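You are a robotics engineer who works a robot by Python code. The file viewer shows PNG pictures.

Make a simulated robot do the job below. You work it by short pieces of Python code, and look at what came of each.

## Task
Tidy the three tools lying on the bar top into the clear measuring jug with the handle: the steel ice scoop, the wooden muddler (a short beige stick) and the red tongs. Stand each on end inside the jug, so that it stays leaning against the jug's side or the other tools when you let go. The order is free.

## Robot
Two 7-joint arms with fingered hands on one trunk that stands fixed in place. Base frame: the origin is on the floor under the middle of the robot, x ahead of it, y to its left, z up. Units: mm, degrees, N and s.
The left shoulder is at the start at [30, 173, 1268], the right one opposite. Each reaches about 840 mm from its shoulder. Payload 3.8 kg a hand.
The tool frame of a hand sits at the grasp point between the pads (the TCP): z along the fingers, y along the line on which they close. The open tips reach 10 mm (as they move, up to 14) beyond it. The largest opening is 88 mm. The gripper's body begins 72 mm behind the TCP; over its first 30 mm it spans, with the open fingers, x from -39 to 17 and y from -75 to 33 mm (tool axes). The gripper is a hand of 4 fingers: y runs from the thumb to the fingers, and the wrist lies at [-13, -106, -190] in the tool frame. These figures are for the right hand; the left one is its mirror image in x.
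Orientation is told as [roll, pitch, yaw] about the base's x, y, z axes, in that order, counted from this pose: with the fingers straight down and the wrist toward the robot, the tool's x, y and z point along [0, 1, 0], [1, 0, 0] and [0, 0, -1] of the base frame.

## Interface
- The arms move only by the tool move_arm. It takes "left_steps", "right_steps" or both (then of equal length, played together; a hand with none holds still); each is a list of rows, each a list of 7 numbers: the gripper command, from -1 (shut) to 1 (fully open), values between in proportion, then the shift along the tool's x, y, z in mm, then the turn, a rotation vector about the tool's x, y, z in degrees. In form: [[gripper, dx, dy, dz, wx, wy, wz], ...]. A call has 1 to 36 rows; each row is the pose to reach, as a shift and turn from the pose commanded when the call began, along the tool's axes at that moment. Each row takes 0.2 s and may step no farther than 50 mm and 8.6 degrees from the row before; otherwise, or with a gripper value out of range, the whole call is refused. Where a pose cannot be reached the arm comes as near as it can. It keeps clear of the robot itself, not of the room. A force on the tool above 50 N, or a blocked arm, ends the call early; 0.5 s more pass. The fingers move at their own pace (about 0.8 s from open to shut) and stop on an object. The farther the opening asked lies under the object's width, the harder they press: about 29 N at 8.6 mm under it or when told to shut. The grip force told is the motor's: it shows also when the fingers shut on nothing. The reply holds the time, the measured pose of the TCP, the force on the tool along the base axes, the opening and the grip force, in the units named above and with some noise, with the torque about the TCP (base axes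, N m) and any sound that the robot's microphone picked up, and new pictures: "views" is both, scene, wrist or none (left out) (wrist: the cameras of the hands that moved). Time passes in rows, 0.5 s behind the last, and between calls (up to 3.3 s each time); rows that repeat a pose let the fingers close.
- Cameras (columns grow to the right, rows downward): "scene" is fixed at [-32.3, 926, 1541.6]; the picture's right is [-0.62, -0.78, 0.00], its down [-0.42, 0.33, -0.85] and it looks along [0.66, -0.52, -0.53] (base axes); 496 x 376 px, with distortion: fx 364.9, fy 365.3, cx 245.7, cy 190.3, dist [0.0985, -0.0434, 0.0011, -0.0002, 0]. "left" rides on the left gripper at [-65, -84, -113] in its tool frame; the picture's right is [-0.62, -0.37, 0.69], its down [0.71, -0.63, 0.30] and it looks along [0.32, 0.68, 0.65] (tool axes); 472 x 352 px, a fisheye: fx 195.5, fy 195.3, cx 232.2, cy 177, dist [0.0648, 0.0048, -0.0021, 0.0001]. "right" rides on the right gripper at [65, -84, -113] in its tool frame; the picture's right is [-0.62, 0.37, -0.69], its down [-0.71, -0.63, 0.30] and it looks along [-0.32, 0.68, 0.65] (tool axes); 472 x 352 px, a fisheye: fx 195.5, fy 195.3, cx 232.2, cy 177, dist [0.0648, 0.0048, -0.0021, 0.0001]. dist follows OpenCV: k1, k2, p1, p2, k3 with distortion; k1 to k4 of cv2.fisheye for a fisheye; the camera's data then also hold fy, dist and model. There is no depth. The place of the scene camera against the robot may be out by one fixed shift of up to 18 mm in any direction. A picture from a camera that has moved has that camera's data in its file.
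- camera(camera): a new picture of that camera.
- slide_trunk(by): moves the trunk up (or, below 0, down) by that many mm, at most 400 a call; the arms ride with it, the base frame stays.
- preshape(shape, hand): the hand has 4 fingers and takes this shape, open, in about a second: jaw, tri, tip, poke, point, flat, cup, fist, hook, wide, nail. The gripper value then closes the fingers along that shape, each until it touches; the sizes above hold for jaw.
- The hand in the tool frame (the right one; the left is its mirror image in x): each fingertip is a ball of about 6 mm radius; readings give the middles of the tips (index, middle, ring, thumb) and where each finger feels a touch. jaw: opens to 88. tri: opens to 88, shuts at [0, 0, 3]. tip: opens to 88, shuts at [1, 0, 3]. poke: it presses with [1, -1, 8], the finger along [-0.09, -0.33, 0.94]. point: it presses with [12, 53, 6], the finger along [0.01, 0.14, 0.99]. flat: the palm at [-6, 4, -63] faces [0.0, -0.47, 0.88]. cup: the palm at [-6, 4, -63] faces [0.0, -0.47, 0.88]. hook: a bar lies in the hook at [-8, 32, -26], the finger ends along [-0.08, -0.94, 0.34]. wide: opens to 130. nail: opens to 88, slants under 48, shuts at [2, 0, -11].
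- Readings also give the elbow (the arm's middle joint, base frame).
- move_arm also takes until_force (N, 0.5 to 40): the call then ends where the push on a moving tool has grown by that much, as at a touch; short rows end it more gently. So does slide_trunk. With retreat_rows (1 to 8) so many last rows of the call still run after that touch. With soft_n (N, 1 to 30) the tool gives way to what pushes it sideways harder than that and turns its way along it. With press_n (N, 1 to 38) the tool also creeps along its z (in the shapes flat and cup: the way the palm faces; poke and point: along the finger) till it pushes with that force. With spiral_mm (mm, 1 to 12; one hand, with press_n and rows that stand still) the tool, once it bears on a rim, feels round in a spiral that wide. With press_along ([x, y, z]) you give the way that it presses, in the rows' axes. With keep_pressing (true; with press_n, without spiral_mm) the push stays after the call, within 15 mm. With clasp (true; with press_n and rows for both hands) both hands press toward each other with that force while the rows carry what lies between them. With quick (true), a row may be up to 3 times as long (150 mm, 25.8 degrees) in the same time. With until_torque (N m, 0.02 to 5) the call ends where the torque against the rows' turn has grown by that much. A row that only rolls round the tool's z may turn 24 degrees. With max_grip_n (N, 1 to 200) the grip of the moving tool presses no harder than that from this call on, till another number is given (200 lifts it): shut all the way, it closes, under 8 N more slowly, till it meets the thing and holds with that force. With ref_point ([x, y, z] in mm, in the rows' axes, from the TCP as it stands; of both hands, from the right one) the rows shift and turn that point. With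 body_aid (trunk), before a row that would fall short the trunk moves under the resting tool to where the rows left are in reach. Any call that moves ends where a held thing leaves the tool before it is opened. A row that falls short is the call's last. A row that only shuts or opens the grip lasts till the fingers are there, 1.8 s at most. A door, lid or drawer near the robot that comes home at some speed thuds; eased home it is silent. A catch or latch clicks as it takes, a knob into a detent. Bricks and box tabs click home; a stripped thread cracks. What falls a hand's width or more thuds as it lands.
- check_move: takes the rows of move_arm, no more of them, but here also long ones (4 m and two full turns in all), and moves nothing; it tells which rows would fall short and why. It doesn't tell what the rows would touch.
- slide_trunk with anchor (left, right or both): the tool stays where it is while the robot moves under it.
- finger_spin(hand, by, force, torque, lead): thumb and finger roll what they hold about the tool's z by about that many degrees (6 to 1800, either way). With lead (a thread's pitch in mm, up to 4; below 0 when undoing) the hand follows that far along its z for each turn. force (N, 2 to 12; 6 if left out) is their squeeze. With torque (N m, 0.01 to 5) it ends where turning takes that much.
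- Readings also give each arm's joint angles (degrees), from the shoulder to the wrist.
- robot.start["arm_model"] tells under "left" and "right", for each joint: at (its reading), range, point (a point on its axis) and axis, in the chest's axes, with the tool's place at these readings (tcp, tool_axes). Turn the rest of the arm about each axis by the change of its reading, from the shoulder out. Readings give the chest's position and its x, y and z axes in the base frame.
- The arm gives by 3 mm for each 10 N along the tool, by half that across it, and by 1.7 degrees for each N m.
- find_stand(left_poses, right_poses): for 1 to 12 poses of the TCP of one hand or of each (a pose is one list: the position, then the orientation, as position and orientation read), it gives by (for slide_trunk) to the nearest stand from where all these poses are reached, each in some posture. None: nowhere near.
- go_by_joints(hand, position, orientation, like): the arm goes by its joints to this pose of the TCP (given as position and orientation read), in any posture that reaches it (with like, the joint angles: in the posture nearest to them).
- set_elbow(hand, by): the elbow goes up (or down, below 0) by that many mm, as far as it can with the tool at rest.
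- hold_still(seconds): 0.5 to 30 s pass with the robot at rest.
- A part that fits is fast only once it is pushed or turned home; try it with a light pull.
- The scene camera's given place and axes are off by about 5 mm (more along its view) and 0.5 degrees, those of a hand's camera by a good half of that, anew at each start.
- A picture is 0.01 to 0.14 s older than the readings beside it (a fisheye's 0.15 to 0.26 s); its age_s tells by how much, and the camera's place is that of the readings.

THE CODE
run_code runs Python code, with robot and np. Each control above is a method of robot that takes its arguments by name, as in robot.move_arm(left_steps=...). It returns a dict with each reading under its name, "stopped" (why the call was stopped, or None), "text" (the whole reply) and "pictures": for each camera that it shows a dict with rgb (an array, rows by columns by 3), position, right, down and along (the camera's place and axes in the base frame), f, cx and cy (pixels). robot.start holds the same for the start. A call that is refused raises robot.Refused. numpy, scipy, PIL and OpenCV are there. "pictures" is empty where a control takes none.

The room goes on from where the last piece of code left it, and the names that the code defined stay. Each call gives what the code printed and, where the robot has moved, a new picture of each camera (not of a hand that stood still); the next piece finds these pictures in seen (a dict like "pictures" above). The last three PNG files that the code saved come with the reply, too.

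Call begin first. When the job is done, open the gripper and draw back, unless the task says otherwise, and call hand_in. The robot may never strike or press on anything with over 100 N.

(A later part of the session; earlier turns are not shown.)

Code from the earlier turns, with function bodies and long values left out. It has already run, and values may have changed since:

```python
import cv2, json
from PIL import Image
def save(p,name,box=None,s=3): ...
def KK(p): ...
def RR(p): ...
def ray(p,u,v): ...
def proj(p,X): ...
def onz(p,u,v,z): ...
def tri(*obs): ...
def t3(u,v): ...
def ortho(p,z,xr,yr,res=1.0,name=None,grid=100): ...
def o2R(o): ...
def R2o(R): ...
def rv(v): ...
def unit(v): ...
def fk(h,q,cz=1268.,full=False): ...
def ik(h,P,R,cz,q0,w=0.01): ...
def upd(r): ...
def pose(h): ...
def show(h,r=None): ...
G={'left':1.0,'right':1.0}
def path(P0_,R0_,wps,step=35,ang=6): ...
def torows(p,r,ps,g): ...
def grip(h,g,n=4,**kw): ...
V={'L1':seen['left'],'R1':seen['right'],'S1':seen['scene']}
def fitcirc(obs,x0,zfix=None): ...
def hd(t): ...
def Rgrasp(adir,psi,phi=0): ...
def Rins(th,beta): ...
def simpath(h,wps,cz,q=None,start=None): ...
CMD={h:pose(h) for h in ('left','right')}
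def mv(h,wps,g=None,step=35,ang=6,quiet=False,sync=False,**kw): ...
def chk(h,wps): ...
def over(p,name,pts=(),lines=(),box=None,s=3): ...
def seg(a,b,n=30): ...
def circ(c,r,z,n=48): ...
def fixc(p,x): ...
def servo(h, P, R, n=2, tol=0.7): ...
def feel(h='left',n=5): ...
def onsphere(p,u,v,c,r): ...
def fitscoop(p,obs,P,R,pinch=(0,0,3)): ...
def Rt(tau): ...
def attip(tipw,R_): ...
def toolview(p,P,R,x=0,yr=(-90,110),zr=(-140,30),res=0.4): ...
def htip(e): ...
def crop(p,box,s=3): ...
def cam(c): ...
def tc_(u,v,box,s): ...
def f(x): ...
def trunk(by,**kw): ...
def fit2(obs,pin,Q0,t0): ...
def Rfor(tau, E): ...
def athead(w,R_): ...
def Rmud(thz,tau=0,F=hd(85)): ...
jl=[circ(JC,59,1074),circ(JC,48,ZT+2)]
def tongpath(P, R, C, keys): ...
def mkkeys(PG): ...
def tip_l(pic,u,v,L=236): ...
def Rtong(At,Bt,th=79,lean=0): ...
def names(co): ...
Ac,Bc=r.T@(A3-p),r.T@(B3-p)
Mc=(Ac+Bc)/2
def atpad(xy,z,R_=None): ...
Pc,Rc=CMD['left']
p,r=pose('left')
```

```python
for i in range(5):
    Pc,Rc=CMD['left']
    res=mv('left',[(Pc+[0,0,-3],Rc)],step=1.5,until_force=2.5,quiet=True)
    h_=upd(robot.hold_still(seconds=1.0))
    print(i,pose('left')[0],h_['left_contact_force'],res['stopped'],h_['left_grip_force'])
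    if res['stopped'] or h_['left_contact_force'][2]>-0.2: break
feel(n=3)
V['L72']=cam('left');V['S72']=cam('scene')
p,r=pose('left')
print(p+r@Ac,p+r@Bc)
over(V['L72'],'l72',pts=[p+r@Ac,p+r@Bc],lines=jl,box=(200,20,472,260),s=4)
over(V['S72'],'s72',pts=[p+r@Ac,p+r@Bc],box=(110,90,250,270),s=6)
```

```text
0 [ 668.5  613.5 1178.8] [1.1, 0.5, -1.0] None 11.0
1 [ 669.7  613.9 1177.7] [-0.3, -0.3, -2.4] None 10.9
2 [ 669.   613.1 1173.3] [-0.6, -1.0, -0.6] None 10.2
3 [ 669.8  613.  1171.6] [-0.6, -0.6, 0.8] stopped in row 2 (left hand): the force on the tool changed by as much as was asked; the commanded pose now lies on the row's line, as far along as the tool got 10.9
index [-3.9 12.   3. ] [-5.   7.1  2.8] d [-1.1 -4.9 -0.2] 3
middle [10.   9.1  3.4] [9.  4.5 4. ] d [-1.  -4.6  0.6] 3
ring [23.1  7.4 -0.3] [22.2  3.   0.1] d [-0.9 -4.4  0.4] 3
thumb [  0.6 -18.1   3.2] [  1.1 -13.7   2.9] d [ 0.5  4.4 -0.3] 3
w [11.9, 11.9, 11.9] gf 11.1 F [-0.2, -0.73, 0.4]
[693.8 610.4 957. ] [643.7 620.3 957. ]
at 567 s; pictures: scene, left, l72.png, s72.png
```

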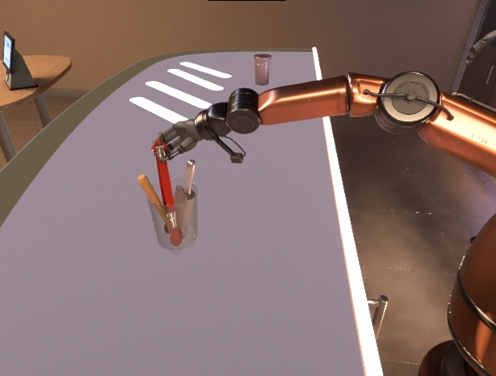

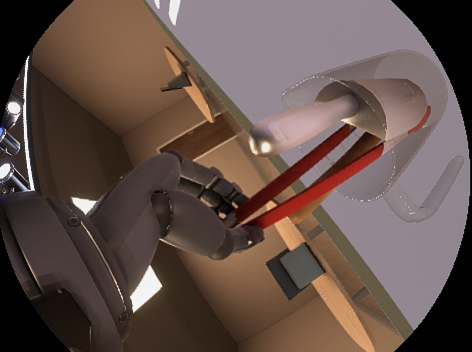

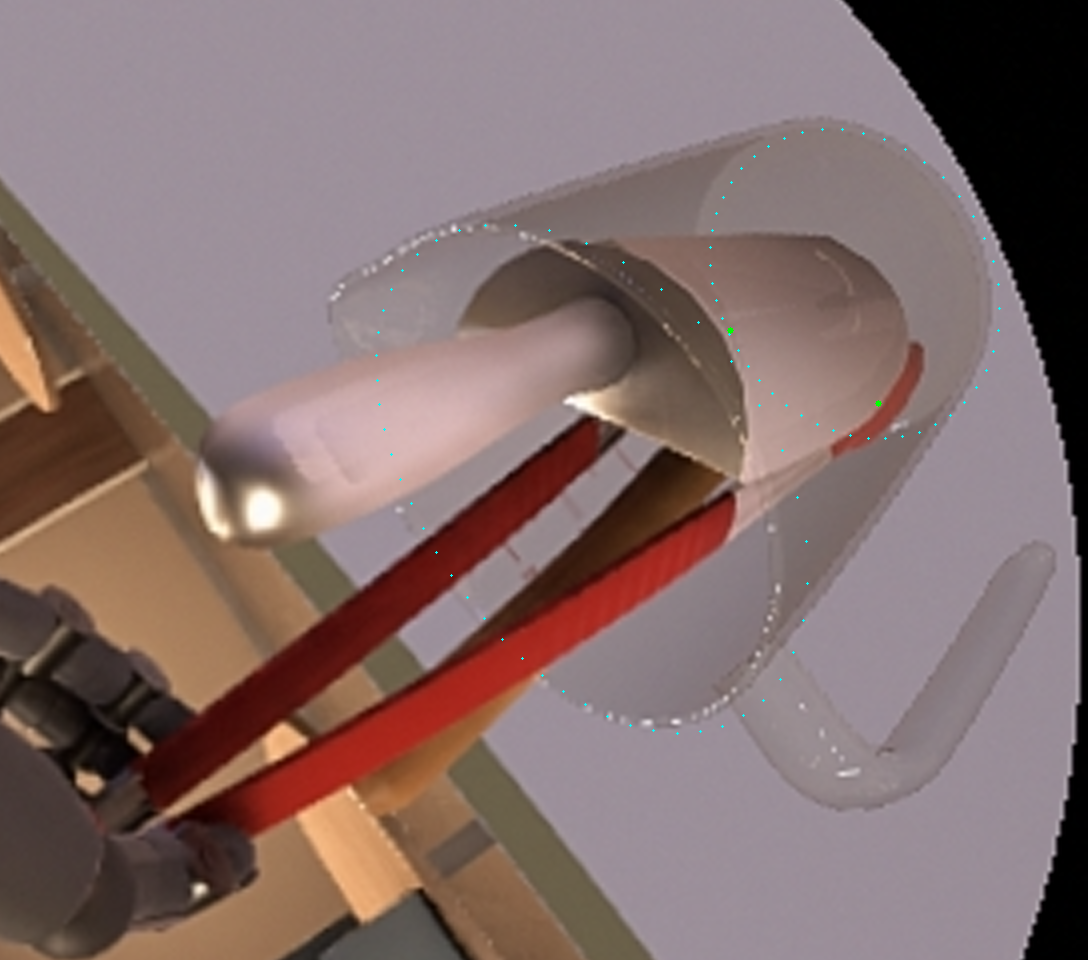

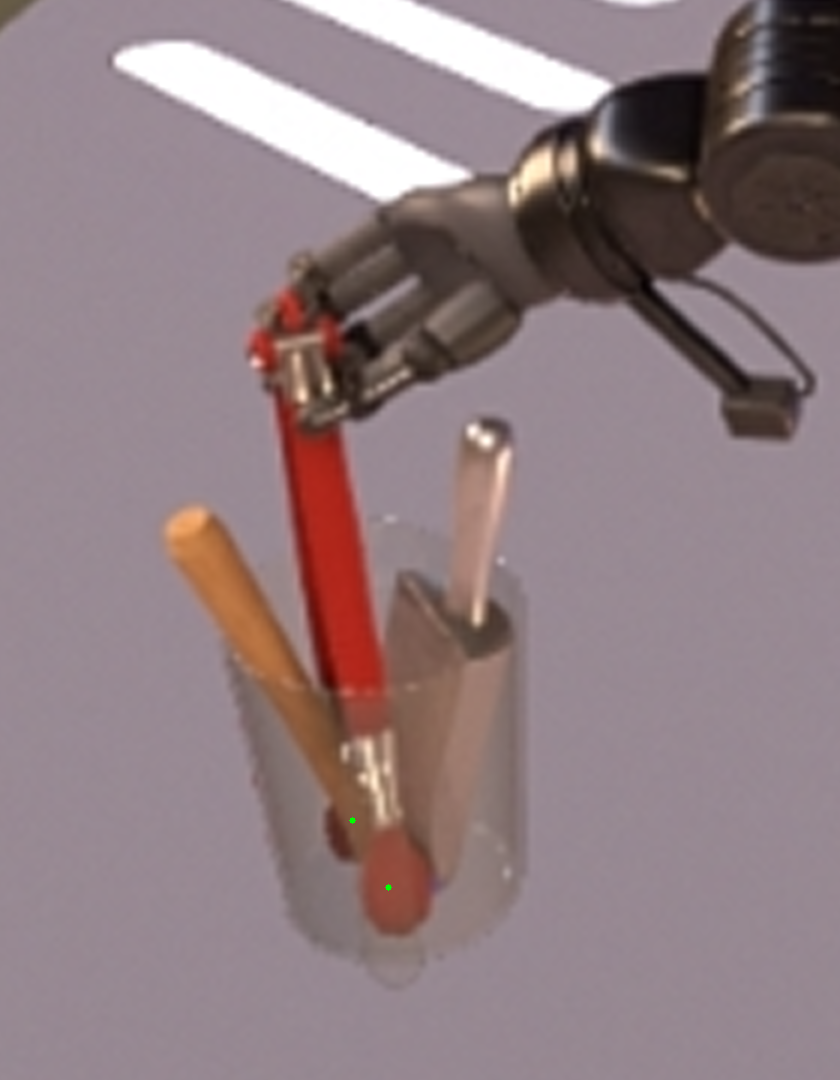

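```python
HS,e_=tri((V['S72'],*tc_(488,443,(110,90),6)),(V['L72'],*tc_(255,490,(200,20),4)))
print('scoop handle top centre',HS,e_,'r',(HS-[667,600,0])@hd(79),'lat',(HS-[667,600,0])@hd(169))
Pc,Rc=CMD['left']
PV=Pc+Rc@Mc-[0,0,24];print(PV)
def lean(a,dz=0):
    Q=rv(hd(-11)*a);return (PV+Q@(Pc-PV)+[0,0,dz],Q@Rc)
for a in (5,9,12):
    pp,rr=lean(a);print(a,pp,'handle in tool',rr.T@(HS-pp))
print(chk('left',[lean(5),lean(9)]))
mv('left',[lean(a,0.3) for a in (1,2,3,4,5)],step=2.5,ang=0.6,until_force=4)
feel(n=3)
V['L73']=cam('left');V['S73']=cam('scene')
p,r=pose('left')
over(V['L73'],'l73',pts=[p+r@Ac,p+r@Bc],lines=jl,box=(160,20,472,280),s=4)
over(V['S73'],'s73',pts=[p+r@Ac,p+r@Bc],box=(110,90,250,270),s=6)
```

```text
scoop handle top centre [ 650.5  553.3 1143. ] [2.5 2.5] r -49.0234735438322 lat 7.317752213237056
[668.7 615.3 933.2]
5 [ 665.8  592.5 1170.6] handle in tool [-43.1  -4.3 -25.7]
9 [ 662.7  576.3 1168.4] handle in tool [-33.3  -5.  -14. ]
12 [ 660.3  564.3 1166.1] handle in tool [-26.4  -5.5  -4.8]
every row is in reach
left fingertips at the last pose, as now bent (base frame): [[673.0, 575.0, 1163.0], [673.0, 581.0, 1175.0], [673.0, 583.0, 1189.0], [645.0, 583.0, 1170.0]]
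left P [ 664.   592.1 1172. ] o [ 64.7   4.6 -12.2] F [-0.4  0.7  0.4] T [-0.03, 0.02, -0.02] w 11.9 gf 10.9 
   q [   3.8   54.7  -50.1   57.2 -124.1   -2.3   69.6] elb [ 302.4  272.2 1350.6] cz 1205.8 stopped None
   left_touch [[-4.8, 7.0, 3.0], [8.4, 4.9, 3.8], [22.3, 2.9, -0.6], [0.9, -13.8, 3.2]]
index [-3.9 12.   3. ] [-5.3  7.1  3.1] d [-1.4 -4.9  0.1] 3
middle [10.   9.1  3.4] [8.7 4.7 4.2] d [-1.3 -4.4  0.8] 3
ring [23.1  7.4 -0.3] [22.3  3.   0.5] d [-0.8 -4.4  0.8] 3
thumb [  0.6 -18.1   3.2] [  0.9 -14.4   2.9] d [ 0.3  3.7 -0.3] 3
w [11.9, 11.9, 11.9] gf 11.1 F [0.23, -0.07, 0.47]
at 570 s; pictures: scene, left, l73.png, s73.png
```

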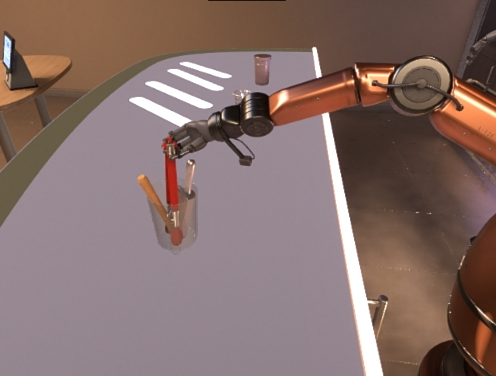

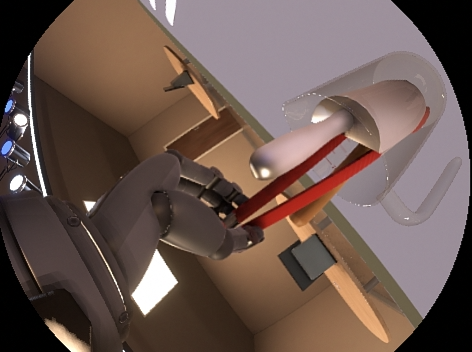

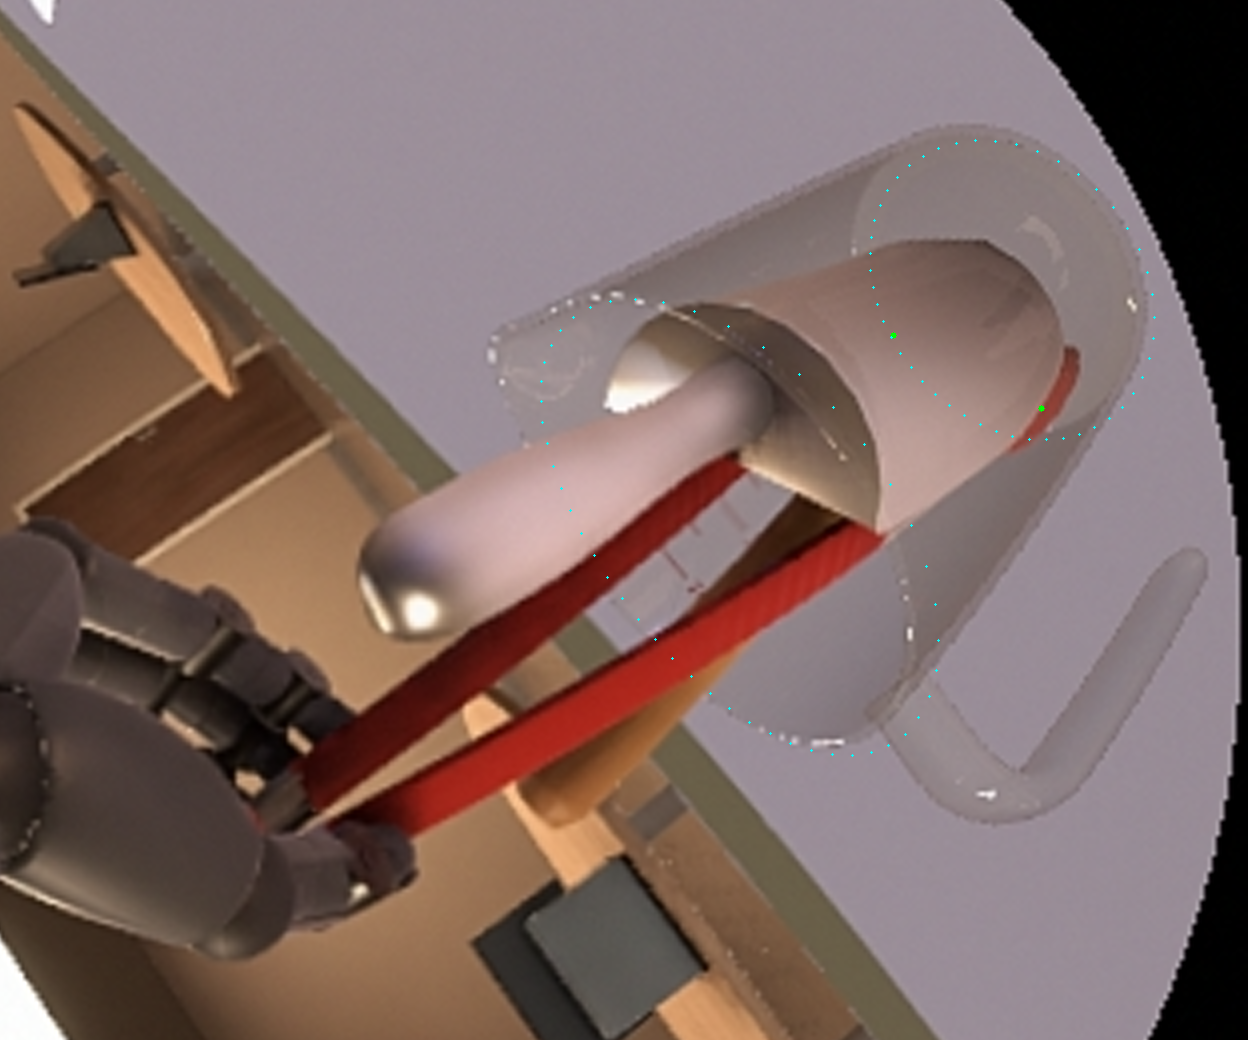

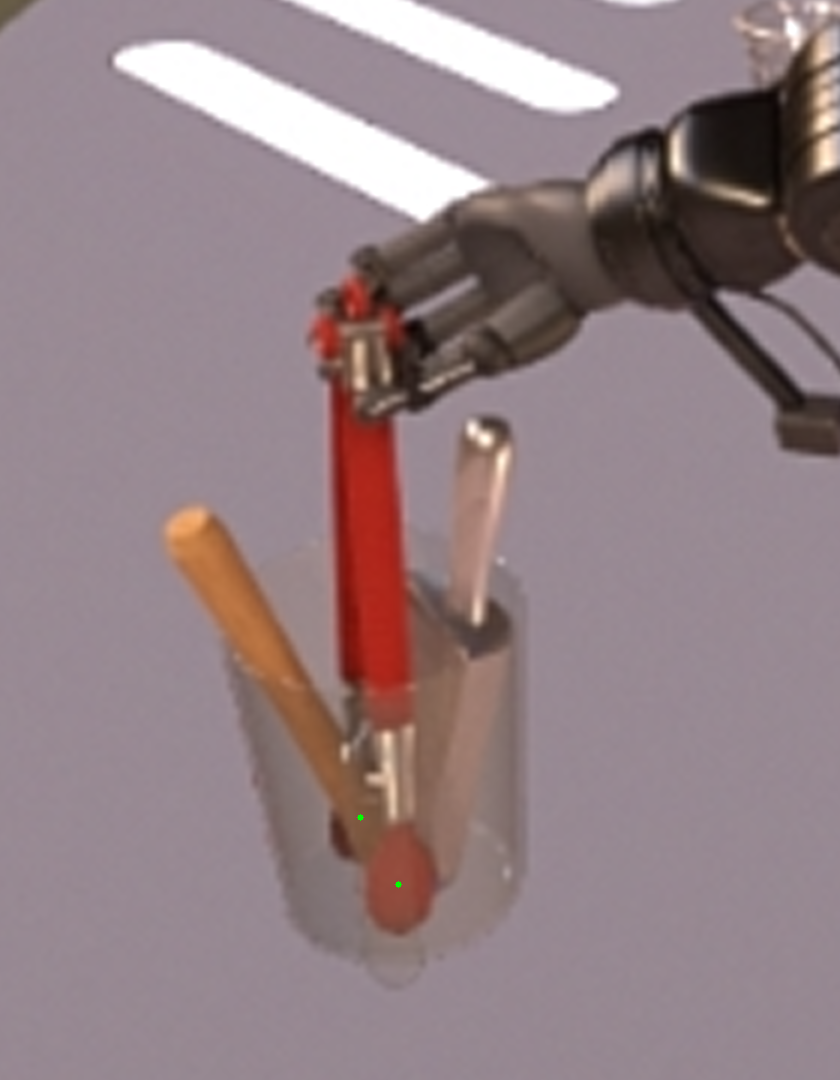

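```python
mv('left',[lean(a,0.5) for a in (6,7,8,9,9.5)],step=2.5,ang=0.6,until_force=4)
feel(n=3)
V['L74']=cam('left');V['S74']=cam('scene')
p,r=pose('left')
over(V['L74'],'l74',pts=[p+r@Ac,p+r@Bc],lines=jl,box=(160,20,472,280),s=4)
over(V['S74'],'s74',pts=[p+r@Ac,p+r@Bc],box=(110,90,250,270),s=6)
```

```text
left P [ 662.5  572.5 1170.9] o [ 69.3   4.9 -12.1] F [0.4 0.1 1.2] T [0.01, -0.03, -0.04] w 11.9 gf 10.8 
   q [   4.1   50.   -38.9   65.2 -131.5   10.3   65.6] elb [ 293.6  277.1 1366.7] cz 1205.8 stopped None
   left_touch [[-5.0, 6.8, 2.8], [9.1, 5.3, 4.1], [21.8, 3.0, -0.3], [0.8, -14.4, 3.1]]
index [-3.9 12.   3. ] [-4.7  6.9  3. ] d [-0.8 -5.1  0. ] 3
middle [9.3 8.9 3.1] [9.  5.1 3.6] d [-0.3 -3.8  0.5] 3
ring [23.1  7.4 -0.3] [22.2  3.1 -0.1] d [-0.9 -4.3  0.2] 3
thumb [  0.6 -18.1   3.2] [  1.2 -13.9   3.1] d [ 0.6  4.2 -0.1] 3
w [11.9, 11.9, 11.9] gf 11.4 F [-0.37, -0.17, 1.7]
at 574 s; pictures: scene, left, l74.png, s74.png
```

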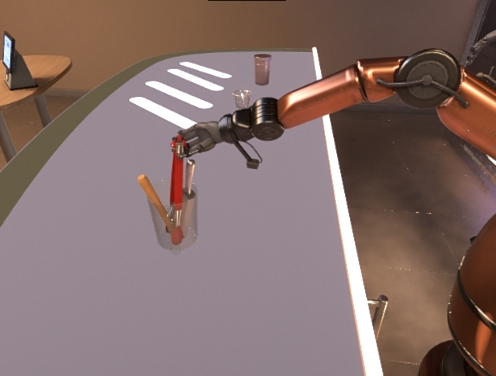

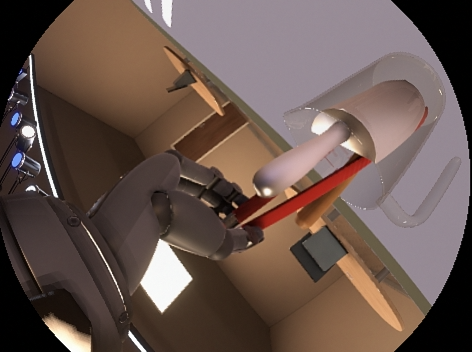

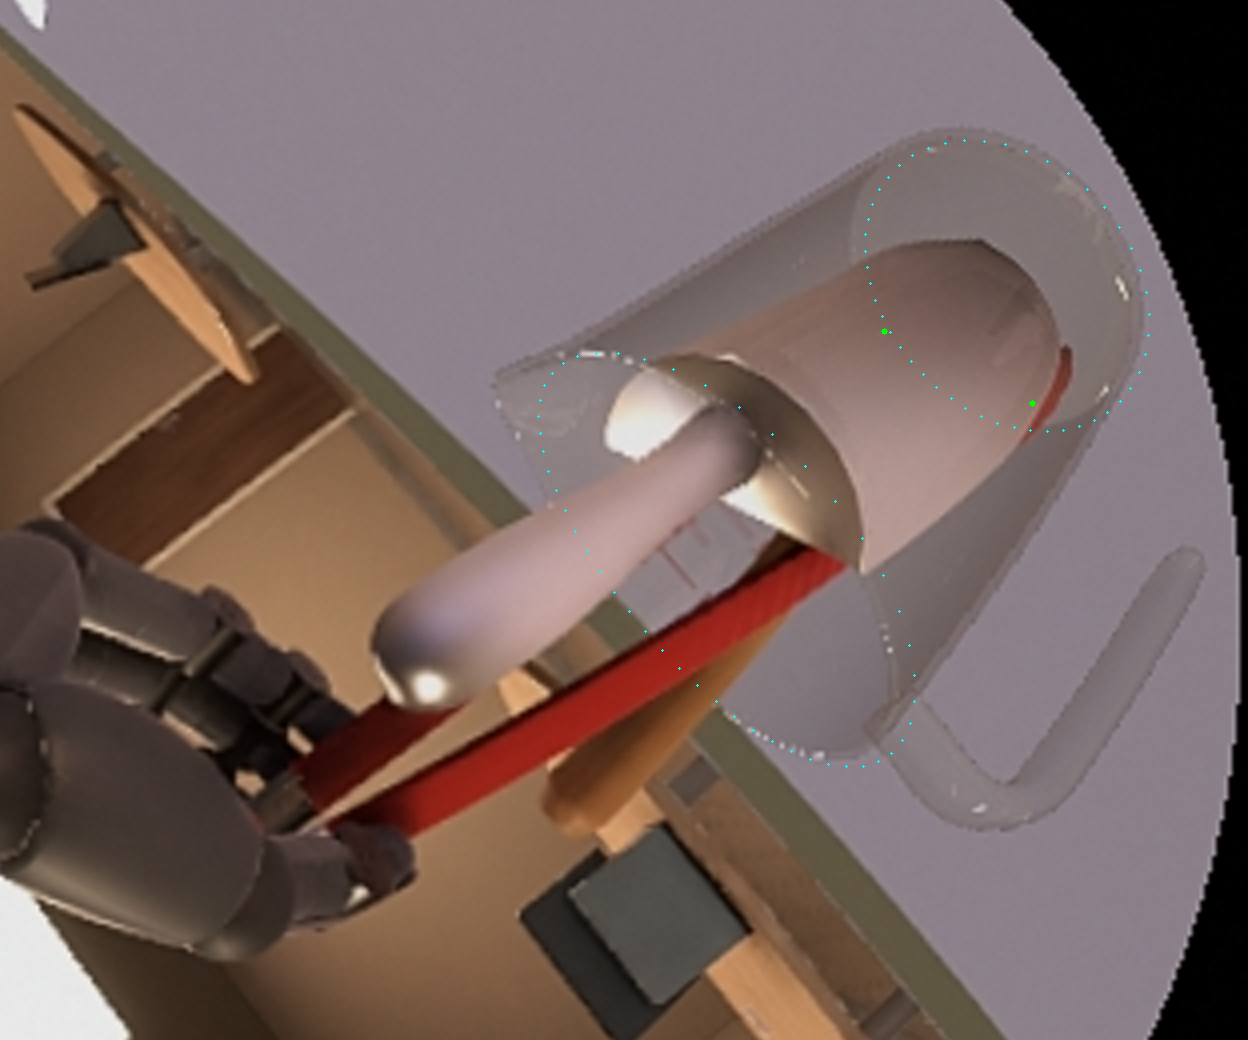

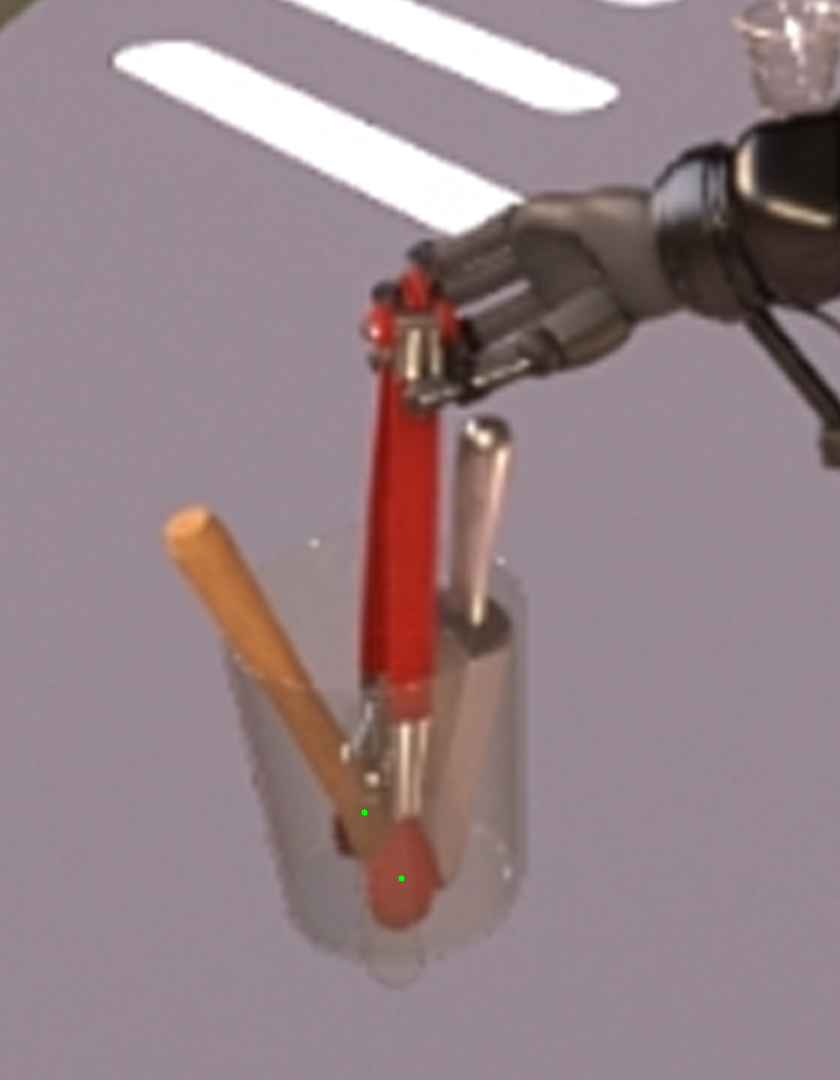

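```python
Pq,Rq=CMD['left']
mv('left',[(Pq+[0,0,0.8],Rq)],step=1)
grip('left',-1,4,max_grip_n=7)
grip('left',-1,4,max_grip_n=4)
feel(n=2)
V['S75']=cam('scene');save(V['S75'],'s75',box=(110,90,250,270),s=6)
G['left']=0.0
res=upd(robot.move_arm(left_steps=[[g_,0,0,0,0,0,0] for g_ in (-0.6,-0.45,-0.3,-0.15,0,0,0)]));show('left',res);print(res['text'][-300:])
feel(n=3)
V['L76']=cam('left');V['S76']=cam('scene')
over(V['L76'],'l76',lines=jl,box=(140,20,472,320),s=4)
save(V['S76'],'s76',box=(110,90,250,270),s=6)
```

```text
left P [ 662.6  572.6 1170.9] o [ 69.3   4.9 -12.1] F [0.7 0.8 1.2] T [0.02, -0.07, -0.01] w 11.9 gf 11.4 
   q [   4.    50.1  -39.1   65.1 -131.3   10.2   65.6] elb [ 293.6  277.1 1366.7] cz 1205.8 stopped None
   left_touch [[-4.8, 7.0, 2.9], [9.1, 5.5, 3.7], [22.0, 3.5, 0.4], [0.9, -14.3, 3.0]]
left P [ 662.6  572.7 1170.8] o [ 69.2   4.9 -12.1] F [ 0.4 -0.3  1. ] T [0.01, -0.02, -0.02] w 13.1 gf 6.7 
   q [   4.    50.1  -39.1   65.1 -131.2   10.2   65.6] elb [ 293.6  277.1 1366.7] cz 1205.7 stopped None
   left_touch [[-4.6, 7.1, 3.3], [9.2, 5.1, 3.5], [22.6, 2.0, 0.8], [0.4, -15.2, 3.3]]
left P [ 662.5  572.6 1170.9] o [ 69.3   5.  -12.1] F [ 0.4 -0.7  1.6] T [0.04, 0.0, -0.01] w 13.2 gf 4.1 
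   q [   4.    50.1  -39.2   65.1 -131.2   10.2   65.5] elb [ 292.1  277.2 1367.6] cz 1205.8 stopped None
   left_touch [[-5.3, 6.7, 2.8], [7.6, 5.3, 3.9], [23.3, 2.0, 1.4], [1.4, -14.7, 3.9]]
index [-5.2 11.5  3. ] [-5.4  7.   3.1] d [-0.2 -4.5  0.1] 2
middle [8.6 9.  2.9] [8.5 4.5 4.4] d [-0.1 -4.5  1.5] 2
ring [23.4  6.7  0.2] [22.9  1.6  0.3] d [-0.4 -5.2  0.1] 2
thumb [  1.5 -19.    3.2] [  1.5 -15.4   3.6] d [0.  3.6 0.4] 2
w [14.1, 14.1] gf 4.7 F [0.3, 0.0, 1.2]
left P [ 661.4  574.1 1170.7] o [ 69.7   4.8 -12.1] F [ 1.  -1.1  0.5] T [-0.01, 0.01, 0.01] w 42.5 gf 0.1 
   q [   4.5   49.8  -38.    65.4 -132.4   11.2   65.8] elb [ 292.3  277.1 1371. ] cz 1205.7 stopped None
les: [23.3, -5.8, 8.6, 107.7, -9.3, 37.6, -16.1]
right_elbow: [32.3, -283.2, 1512.5]
left joints allow a turn about the tool's z of: [40.0, -100.0]
trunk travel left (down, up): [-214.0, 376.0]
chest position: [1.5, -0.5, 1205.7]
chest axes: [[1.0, 0.0, -0.0003], [0.0, 1.0, 0.0], [0.0003, 0.0, 1.0]]
index [-4.7 27.9  3.1] [nan nan nan] d [nan nan nan] 0
middle [ 9.2 27.6  4.2] [nan nan nan] d [nan nan nan] 0
ring [22.6 28.1 -0.4] [nan nan nan] d [nan nan nan] 0
thumb [ -0.1 -28.    3.1] [nan nan nan] d [nan nan nan] 0
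w [42.5, 42.5, 42.5] gf 0.2 F [-0.13, 0.7, 0.13]
at 582 s; pictures: scene, left, s75.png, l76.png, s76.png
```

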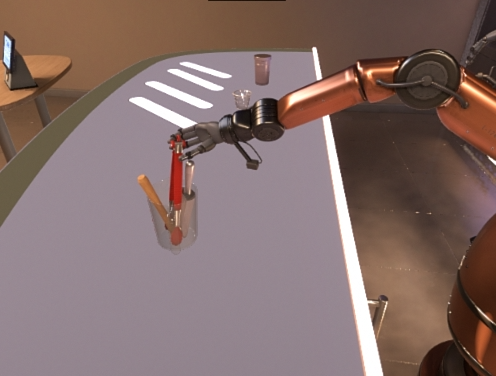

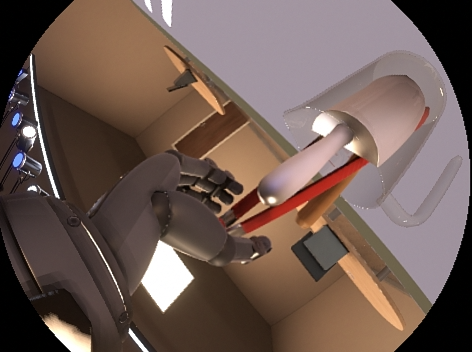

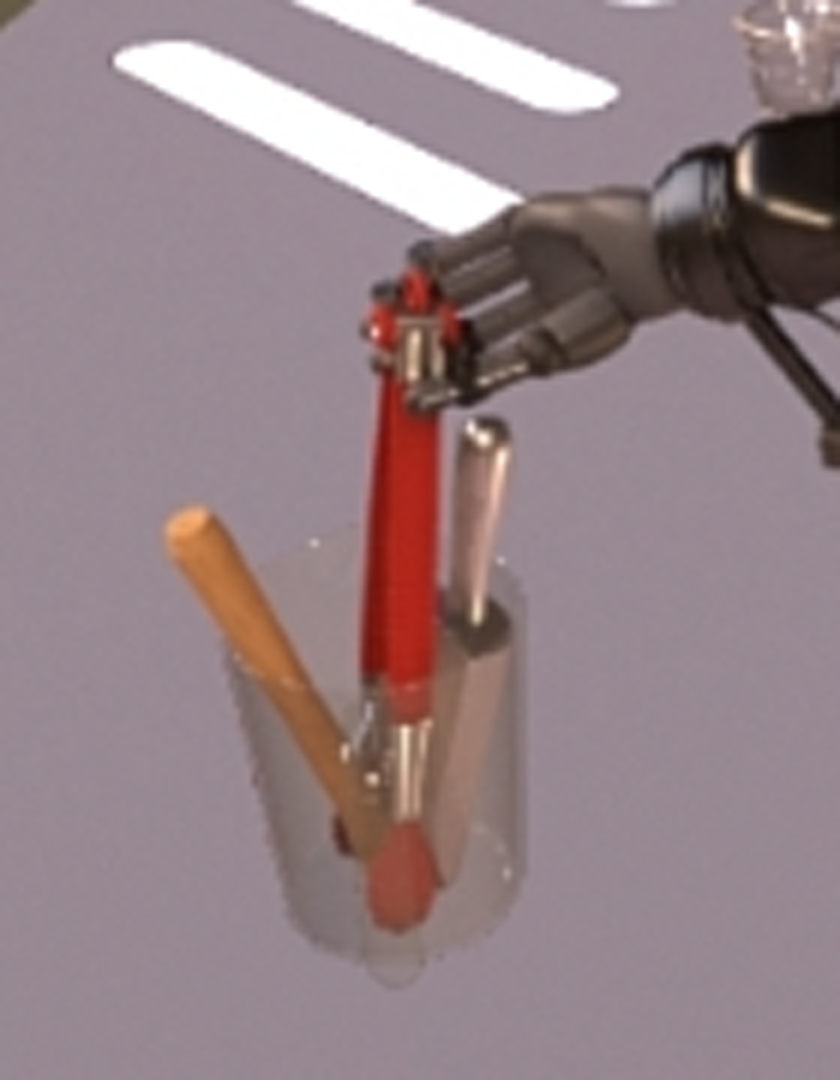

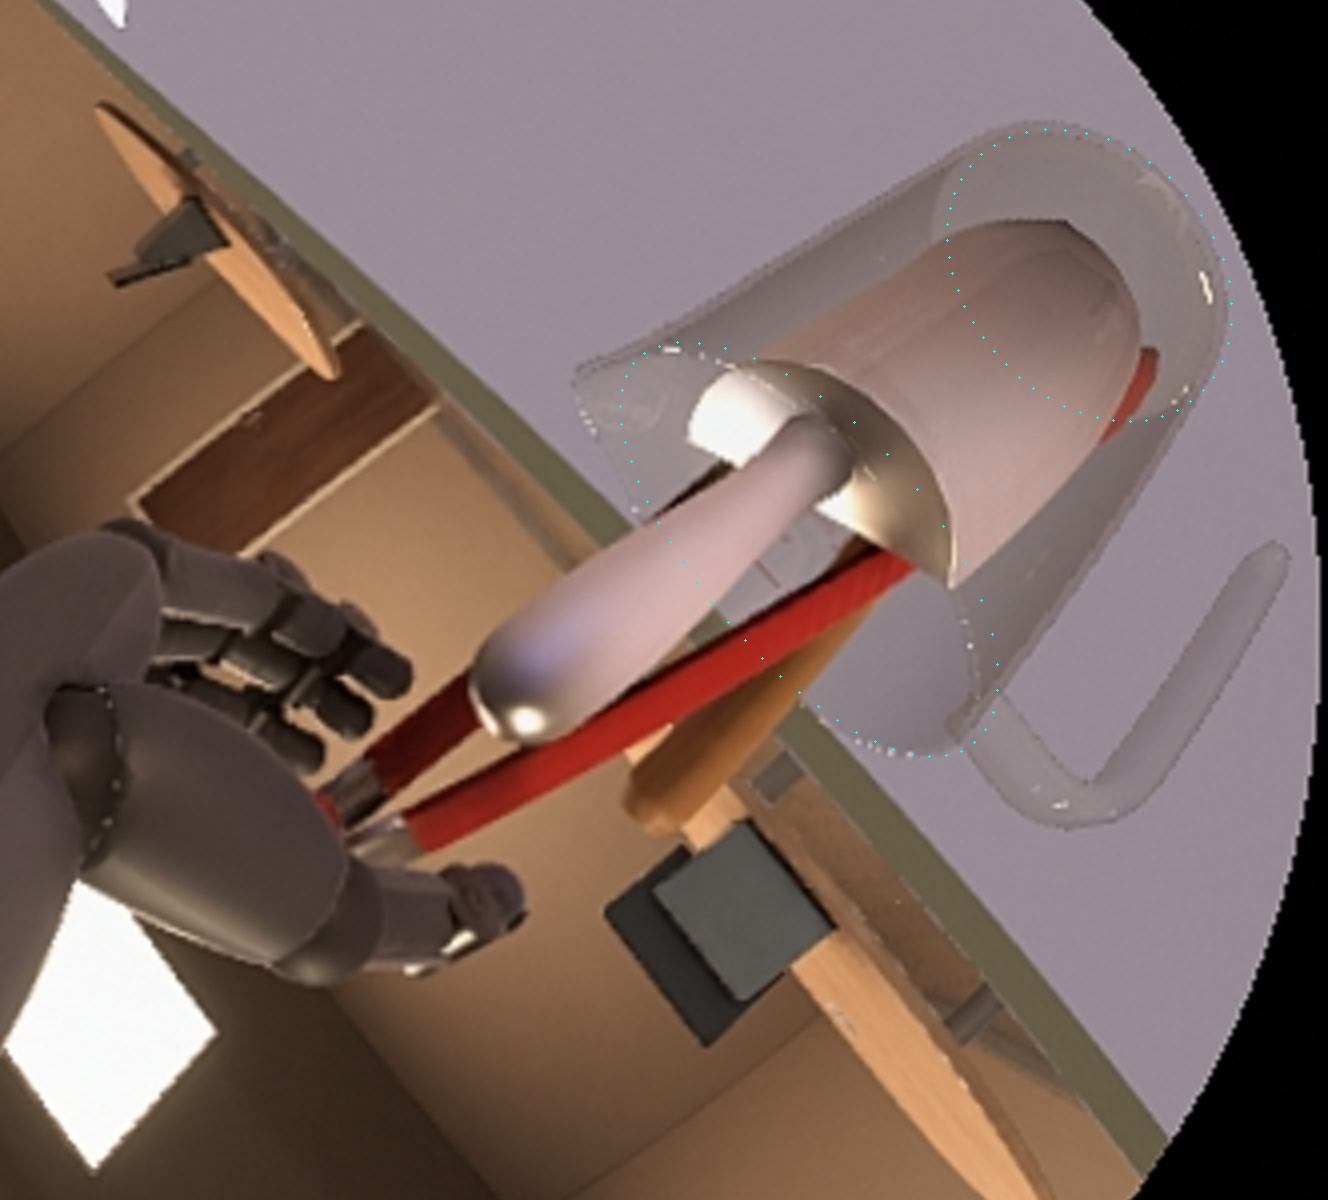

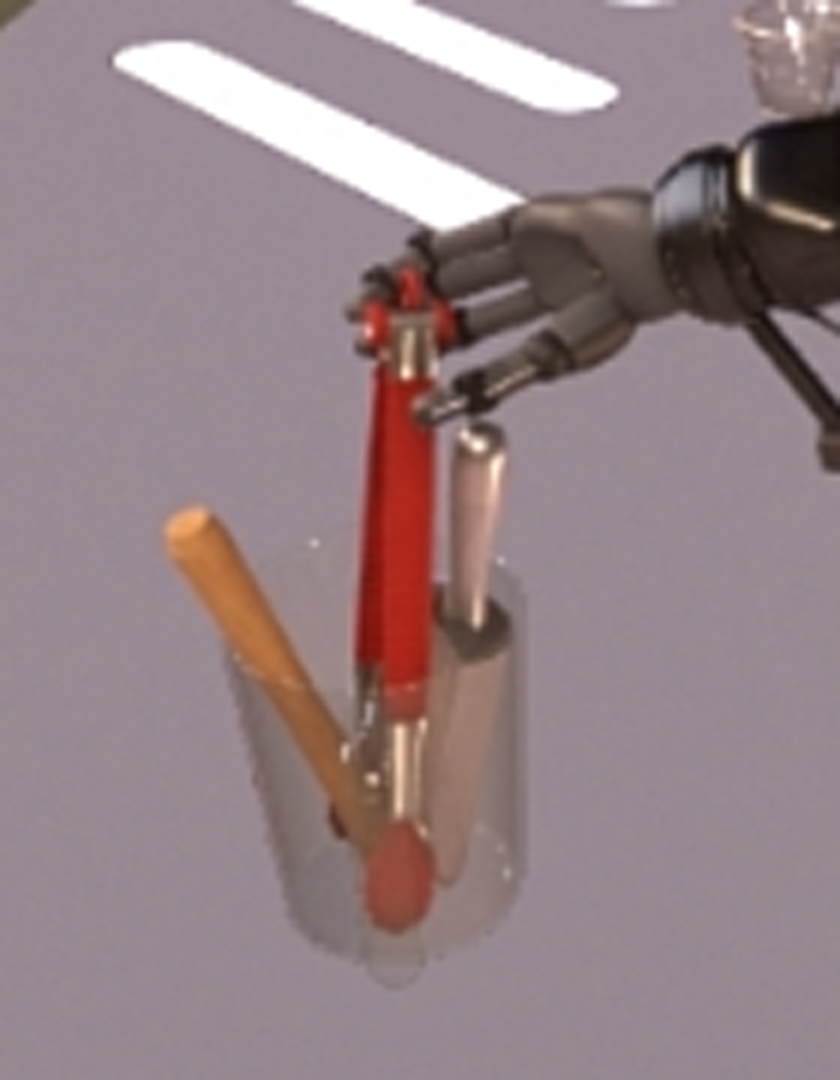

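```python
G['left']=1.0
res=upd(robot.move_arm(left_steps=[[g_,0,0,0,0,0,0] for g_ in (0.3,0.6,1,1,1)]));show('left',res)
Pq,Rq=CMD['left']
mv('left',[(Pq+[0,0,30]-8*hd(79),Rq),(Pq+[0,0,100]-35*hd(79),Rq)],step=6,until_force=4)
V['L77']=cam('left');V['S77']=cam('scene')
over(V['L77'],'l77',lines=jl,box=(140,0,472,300),s=4)
save(V['S77'],'s77',box=(110,90,250,270),s=6)
```

```text
left P [ 661.4  574.1 1170.6] o [ 69.7   4.8 -12.1] F [ 0.  -0.7  0.6] T [-0.02, 0.0, -0.02] w 82.8 gf 0.1 
   q [   4.5   49.8  -38.    65.4 -132.4   11.2   65.8] elb [ 292.3  277.1 1371. ] cz 1205.7 stopped None
left P [ 654.   540.  1267.3] o [ 69.7   4.8 -12.2] F [-0.3  0.5 -0.1] T [0.0, -0.02, -0.02] w 82.8 gf 0.0 
   q [ -16.    53.7  -73.8   66.4 -113.8   -7.6   67.8] elb [ 295.3  197.  1393.7] cz 1205.7 stopped None
at 593 s; pictures: scene, left, l77.png, s77.png
```

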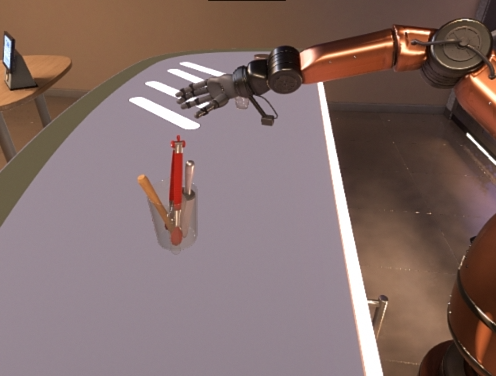

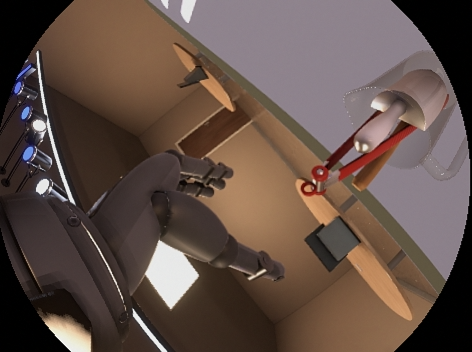

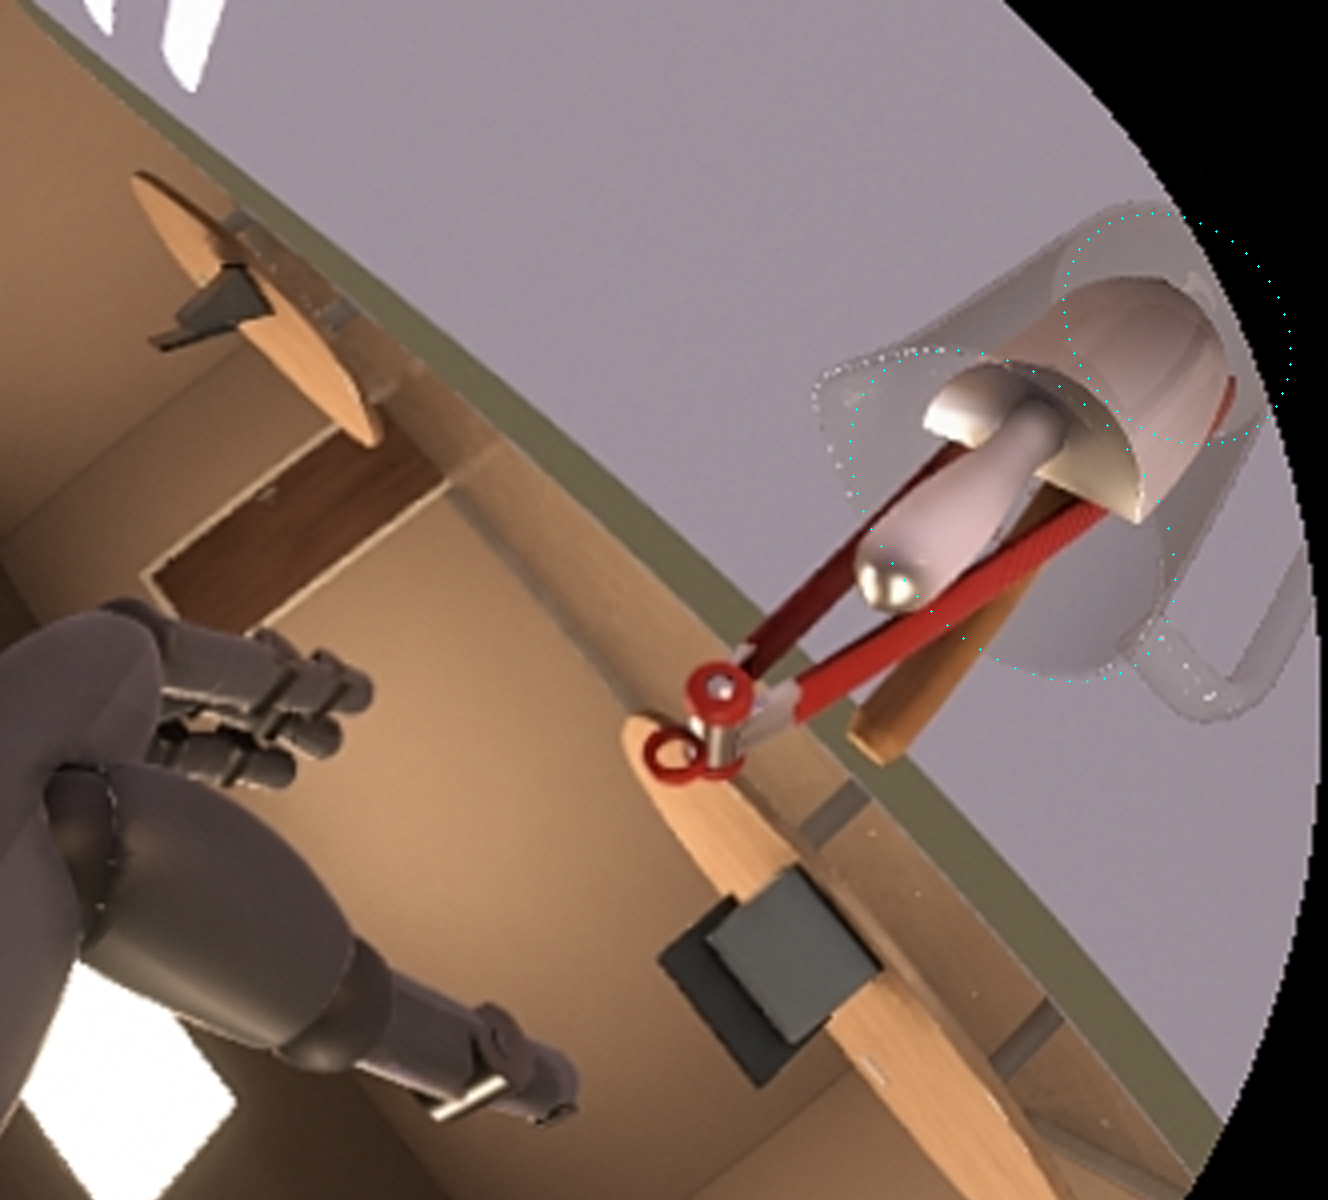

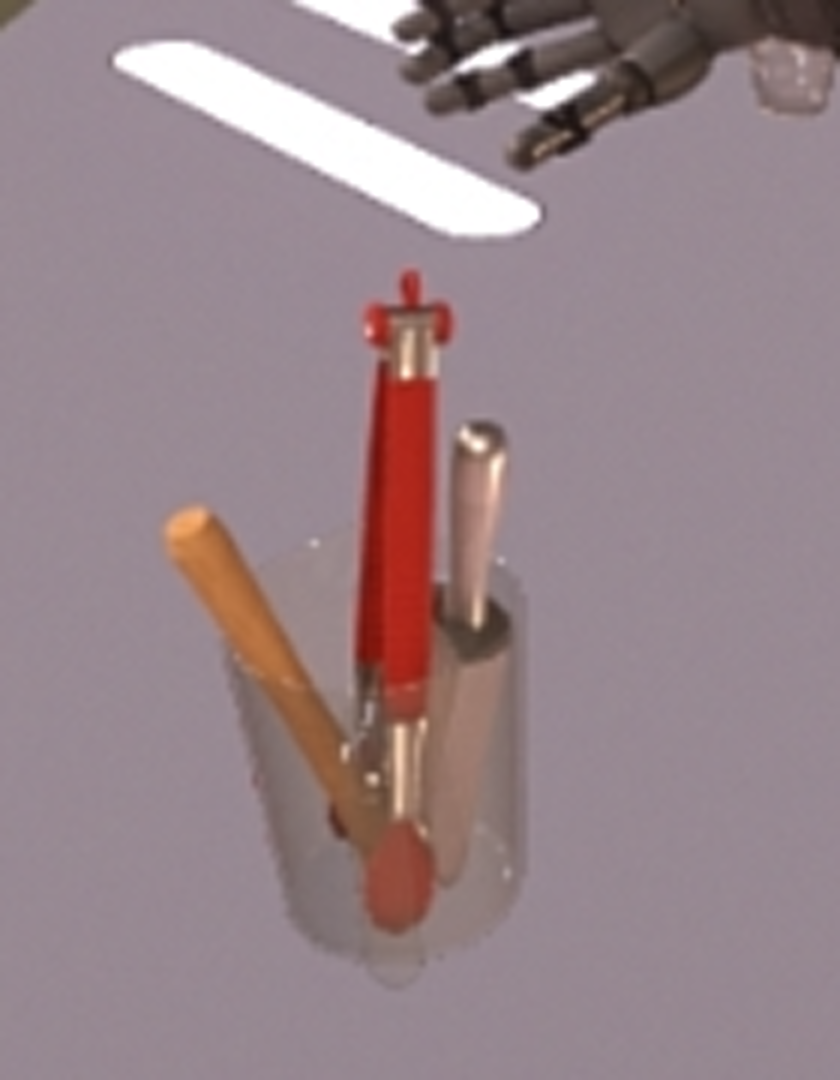

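```python
Pq,Rq=CMD['left']
W=[(Pq+[-60,0,15],Rq),(np.array([500,560,1285.]),Rq)]
print(chk('left',W))
mv('left',W,step=15,until_force=6,max_grip_n=200)
V['S78']=cam('scene');V['L78']=cam('left')
upd(robot.hold_still(seconds=25))
V['S79']=cam('scene');V['L79']=cam('left')
s0=np.asarray(robot.start['pictures']['scene']['rgb']).astype(np.uint8)
a_=np.asarray(V['S78']['rgb']).astype(np.uint8);b_=np.asarray(V['S79']['rgb']).astype(np.uint8)
im=np.hstack([cv2.resize(x[120:270,125:215],None,fx=5,fy=5,interpolation=cv2.INTER_CUBIC) for x in (s0,a_,b_)]);Image.fromarray(im).save('cmp.png')
Image.fromarray(cv2.resize(np.hstack([s0,b_]),None,fx=1.6,fy=1.6,interpolation=cv2.INTER_CUBIC)).save('cmp2.png')
over(V['L79'],'l79',lines=jl,box=(200,0,440,200),s=5)
```

```text
every row is in reach
left fingertips at the last pose, as now bent (base frame): [[548.0, 549.0, 1275.0], [550.0, 556.0, 1288.0], [553.0, 556.0, 1302.0], [451.0, 570.0, 1289.0]]
left P [ 499.2  559.8 1285.1] o [ 69.7   4.8 -12.1] F [ 0.3 -0.3  0.2] T [0.01, -0.02, -0.01] w 82.8 gf 0.1 
   q [ -16.3   12.7  -49.5  102.7 -143.    16.9   58.4] elb [ 127.   278.7 1495.7] cz 1205.6 stopped None
at 625 s; pictures: scene, left, cmp.png, cmp2.png, l79.png
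```

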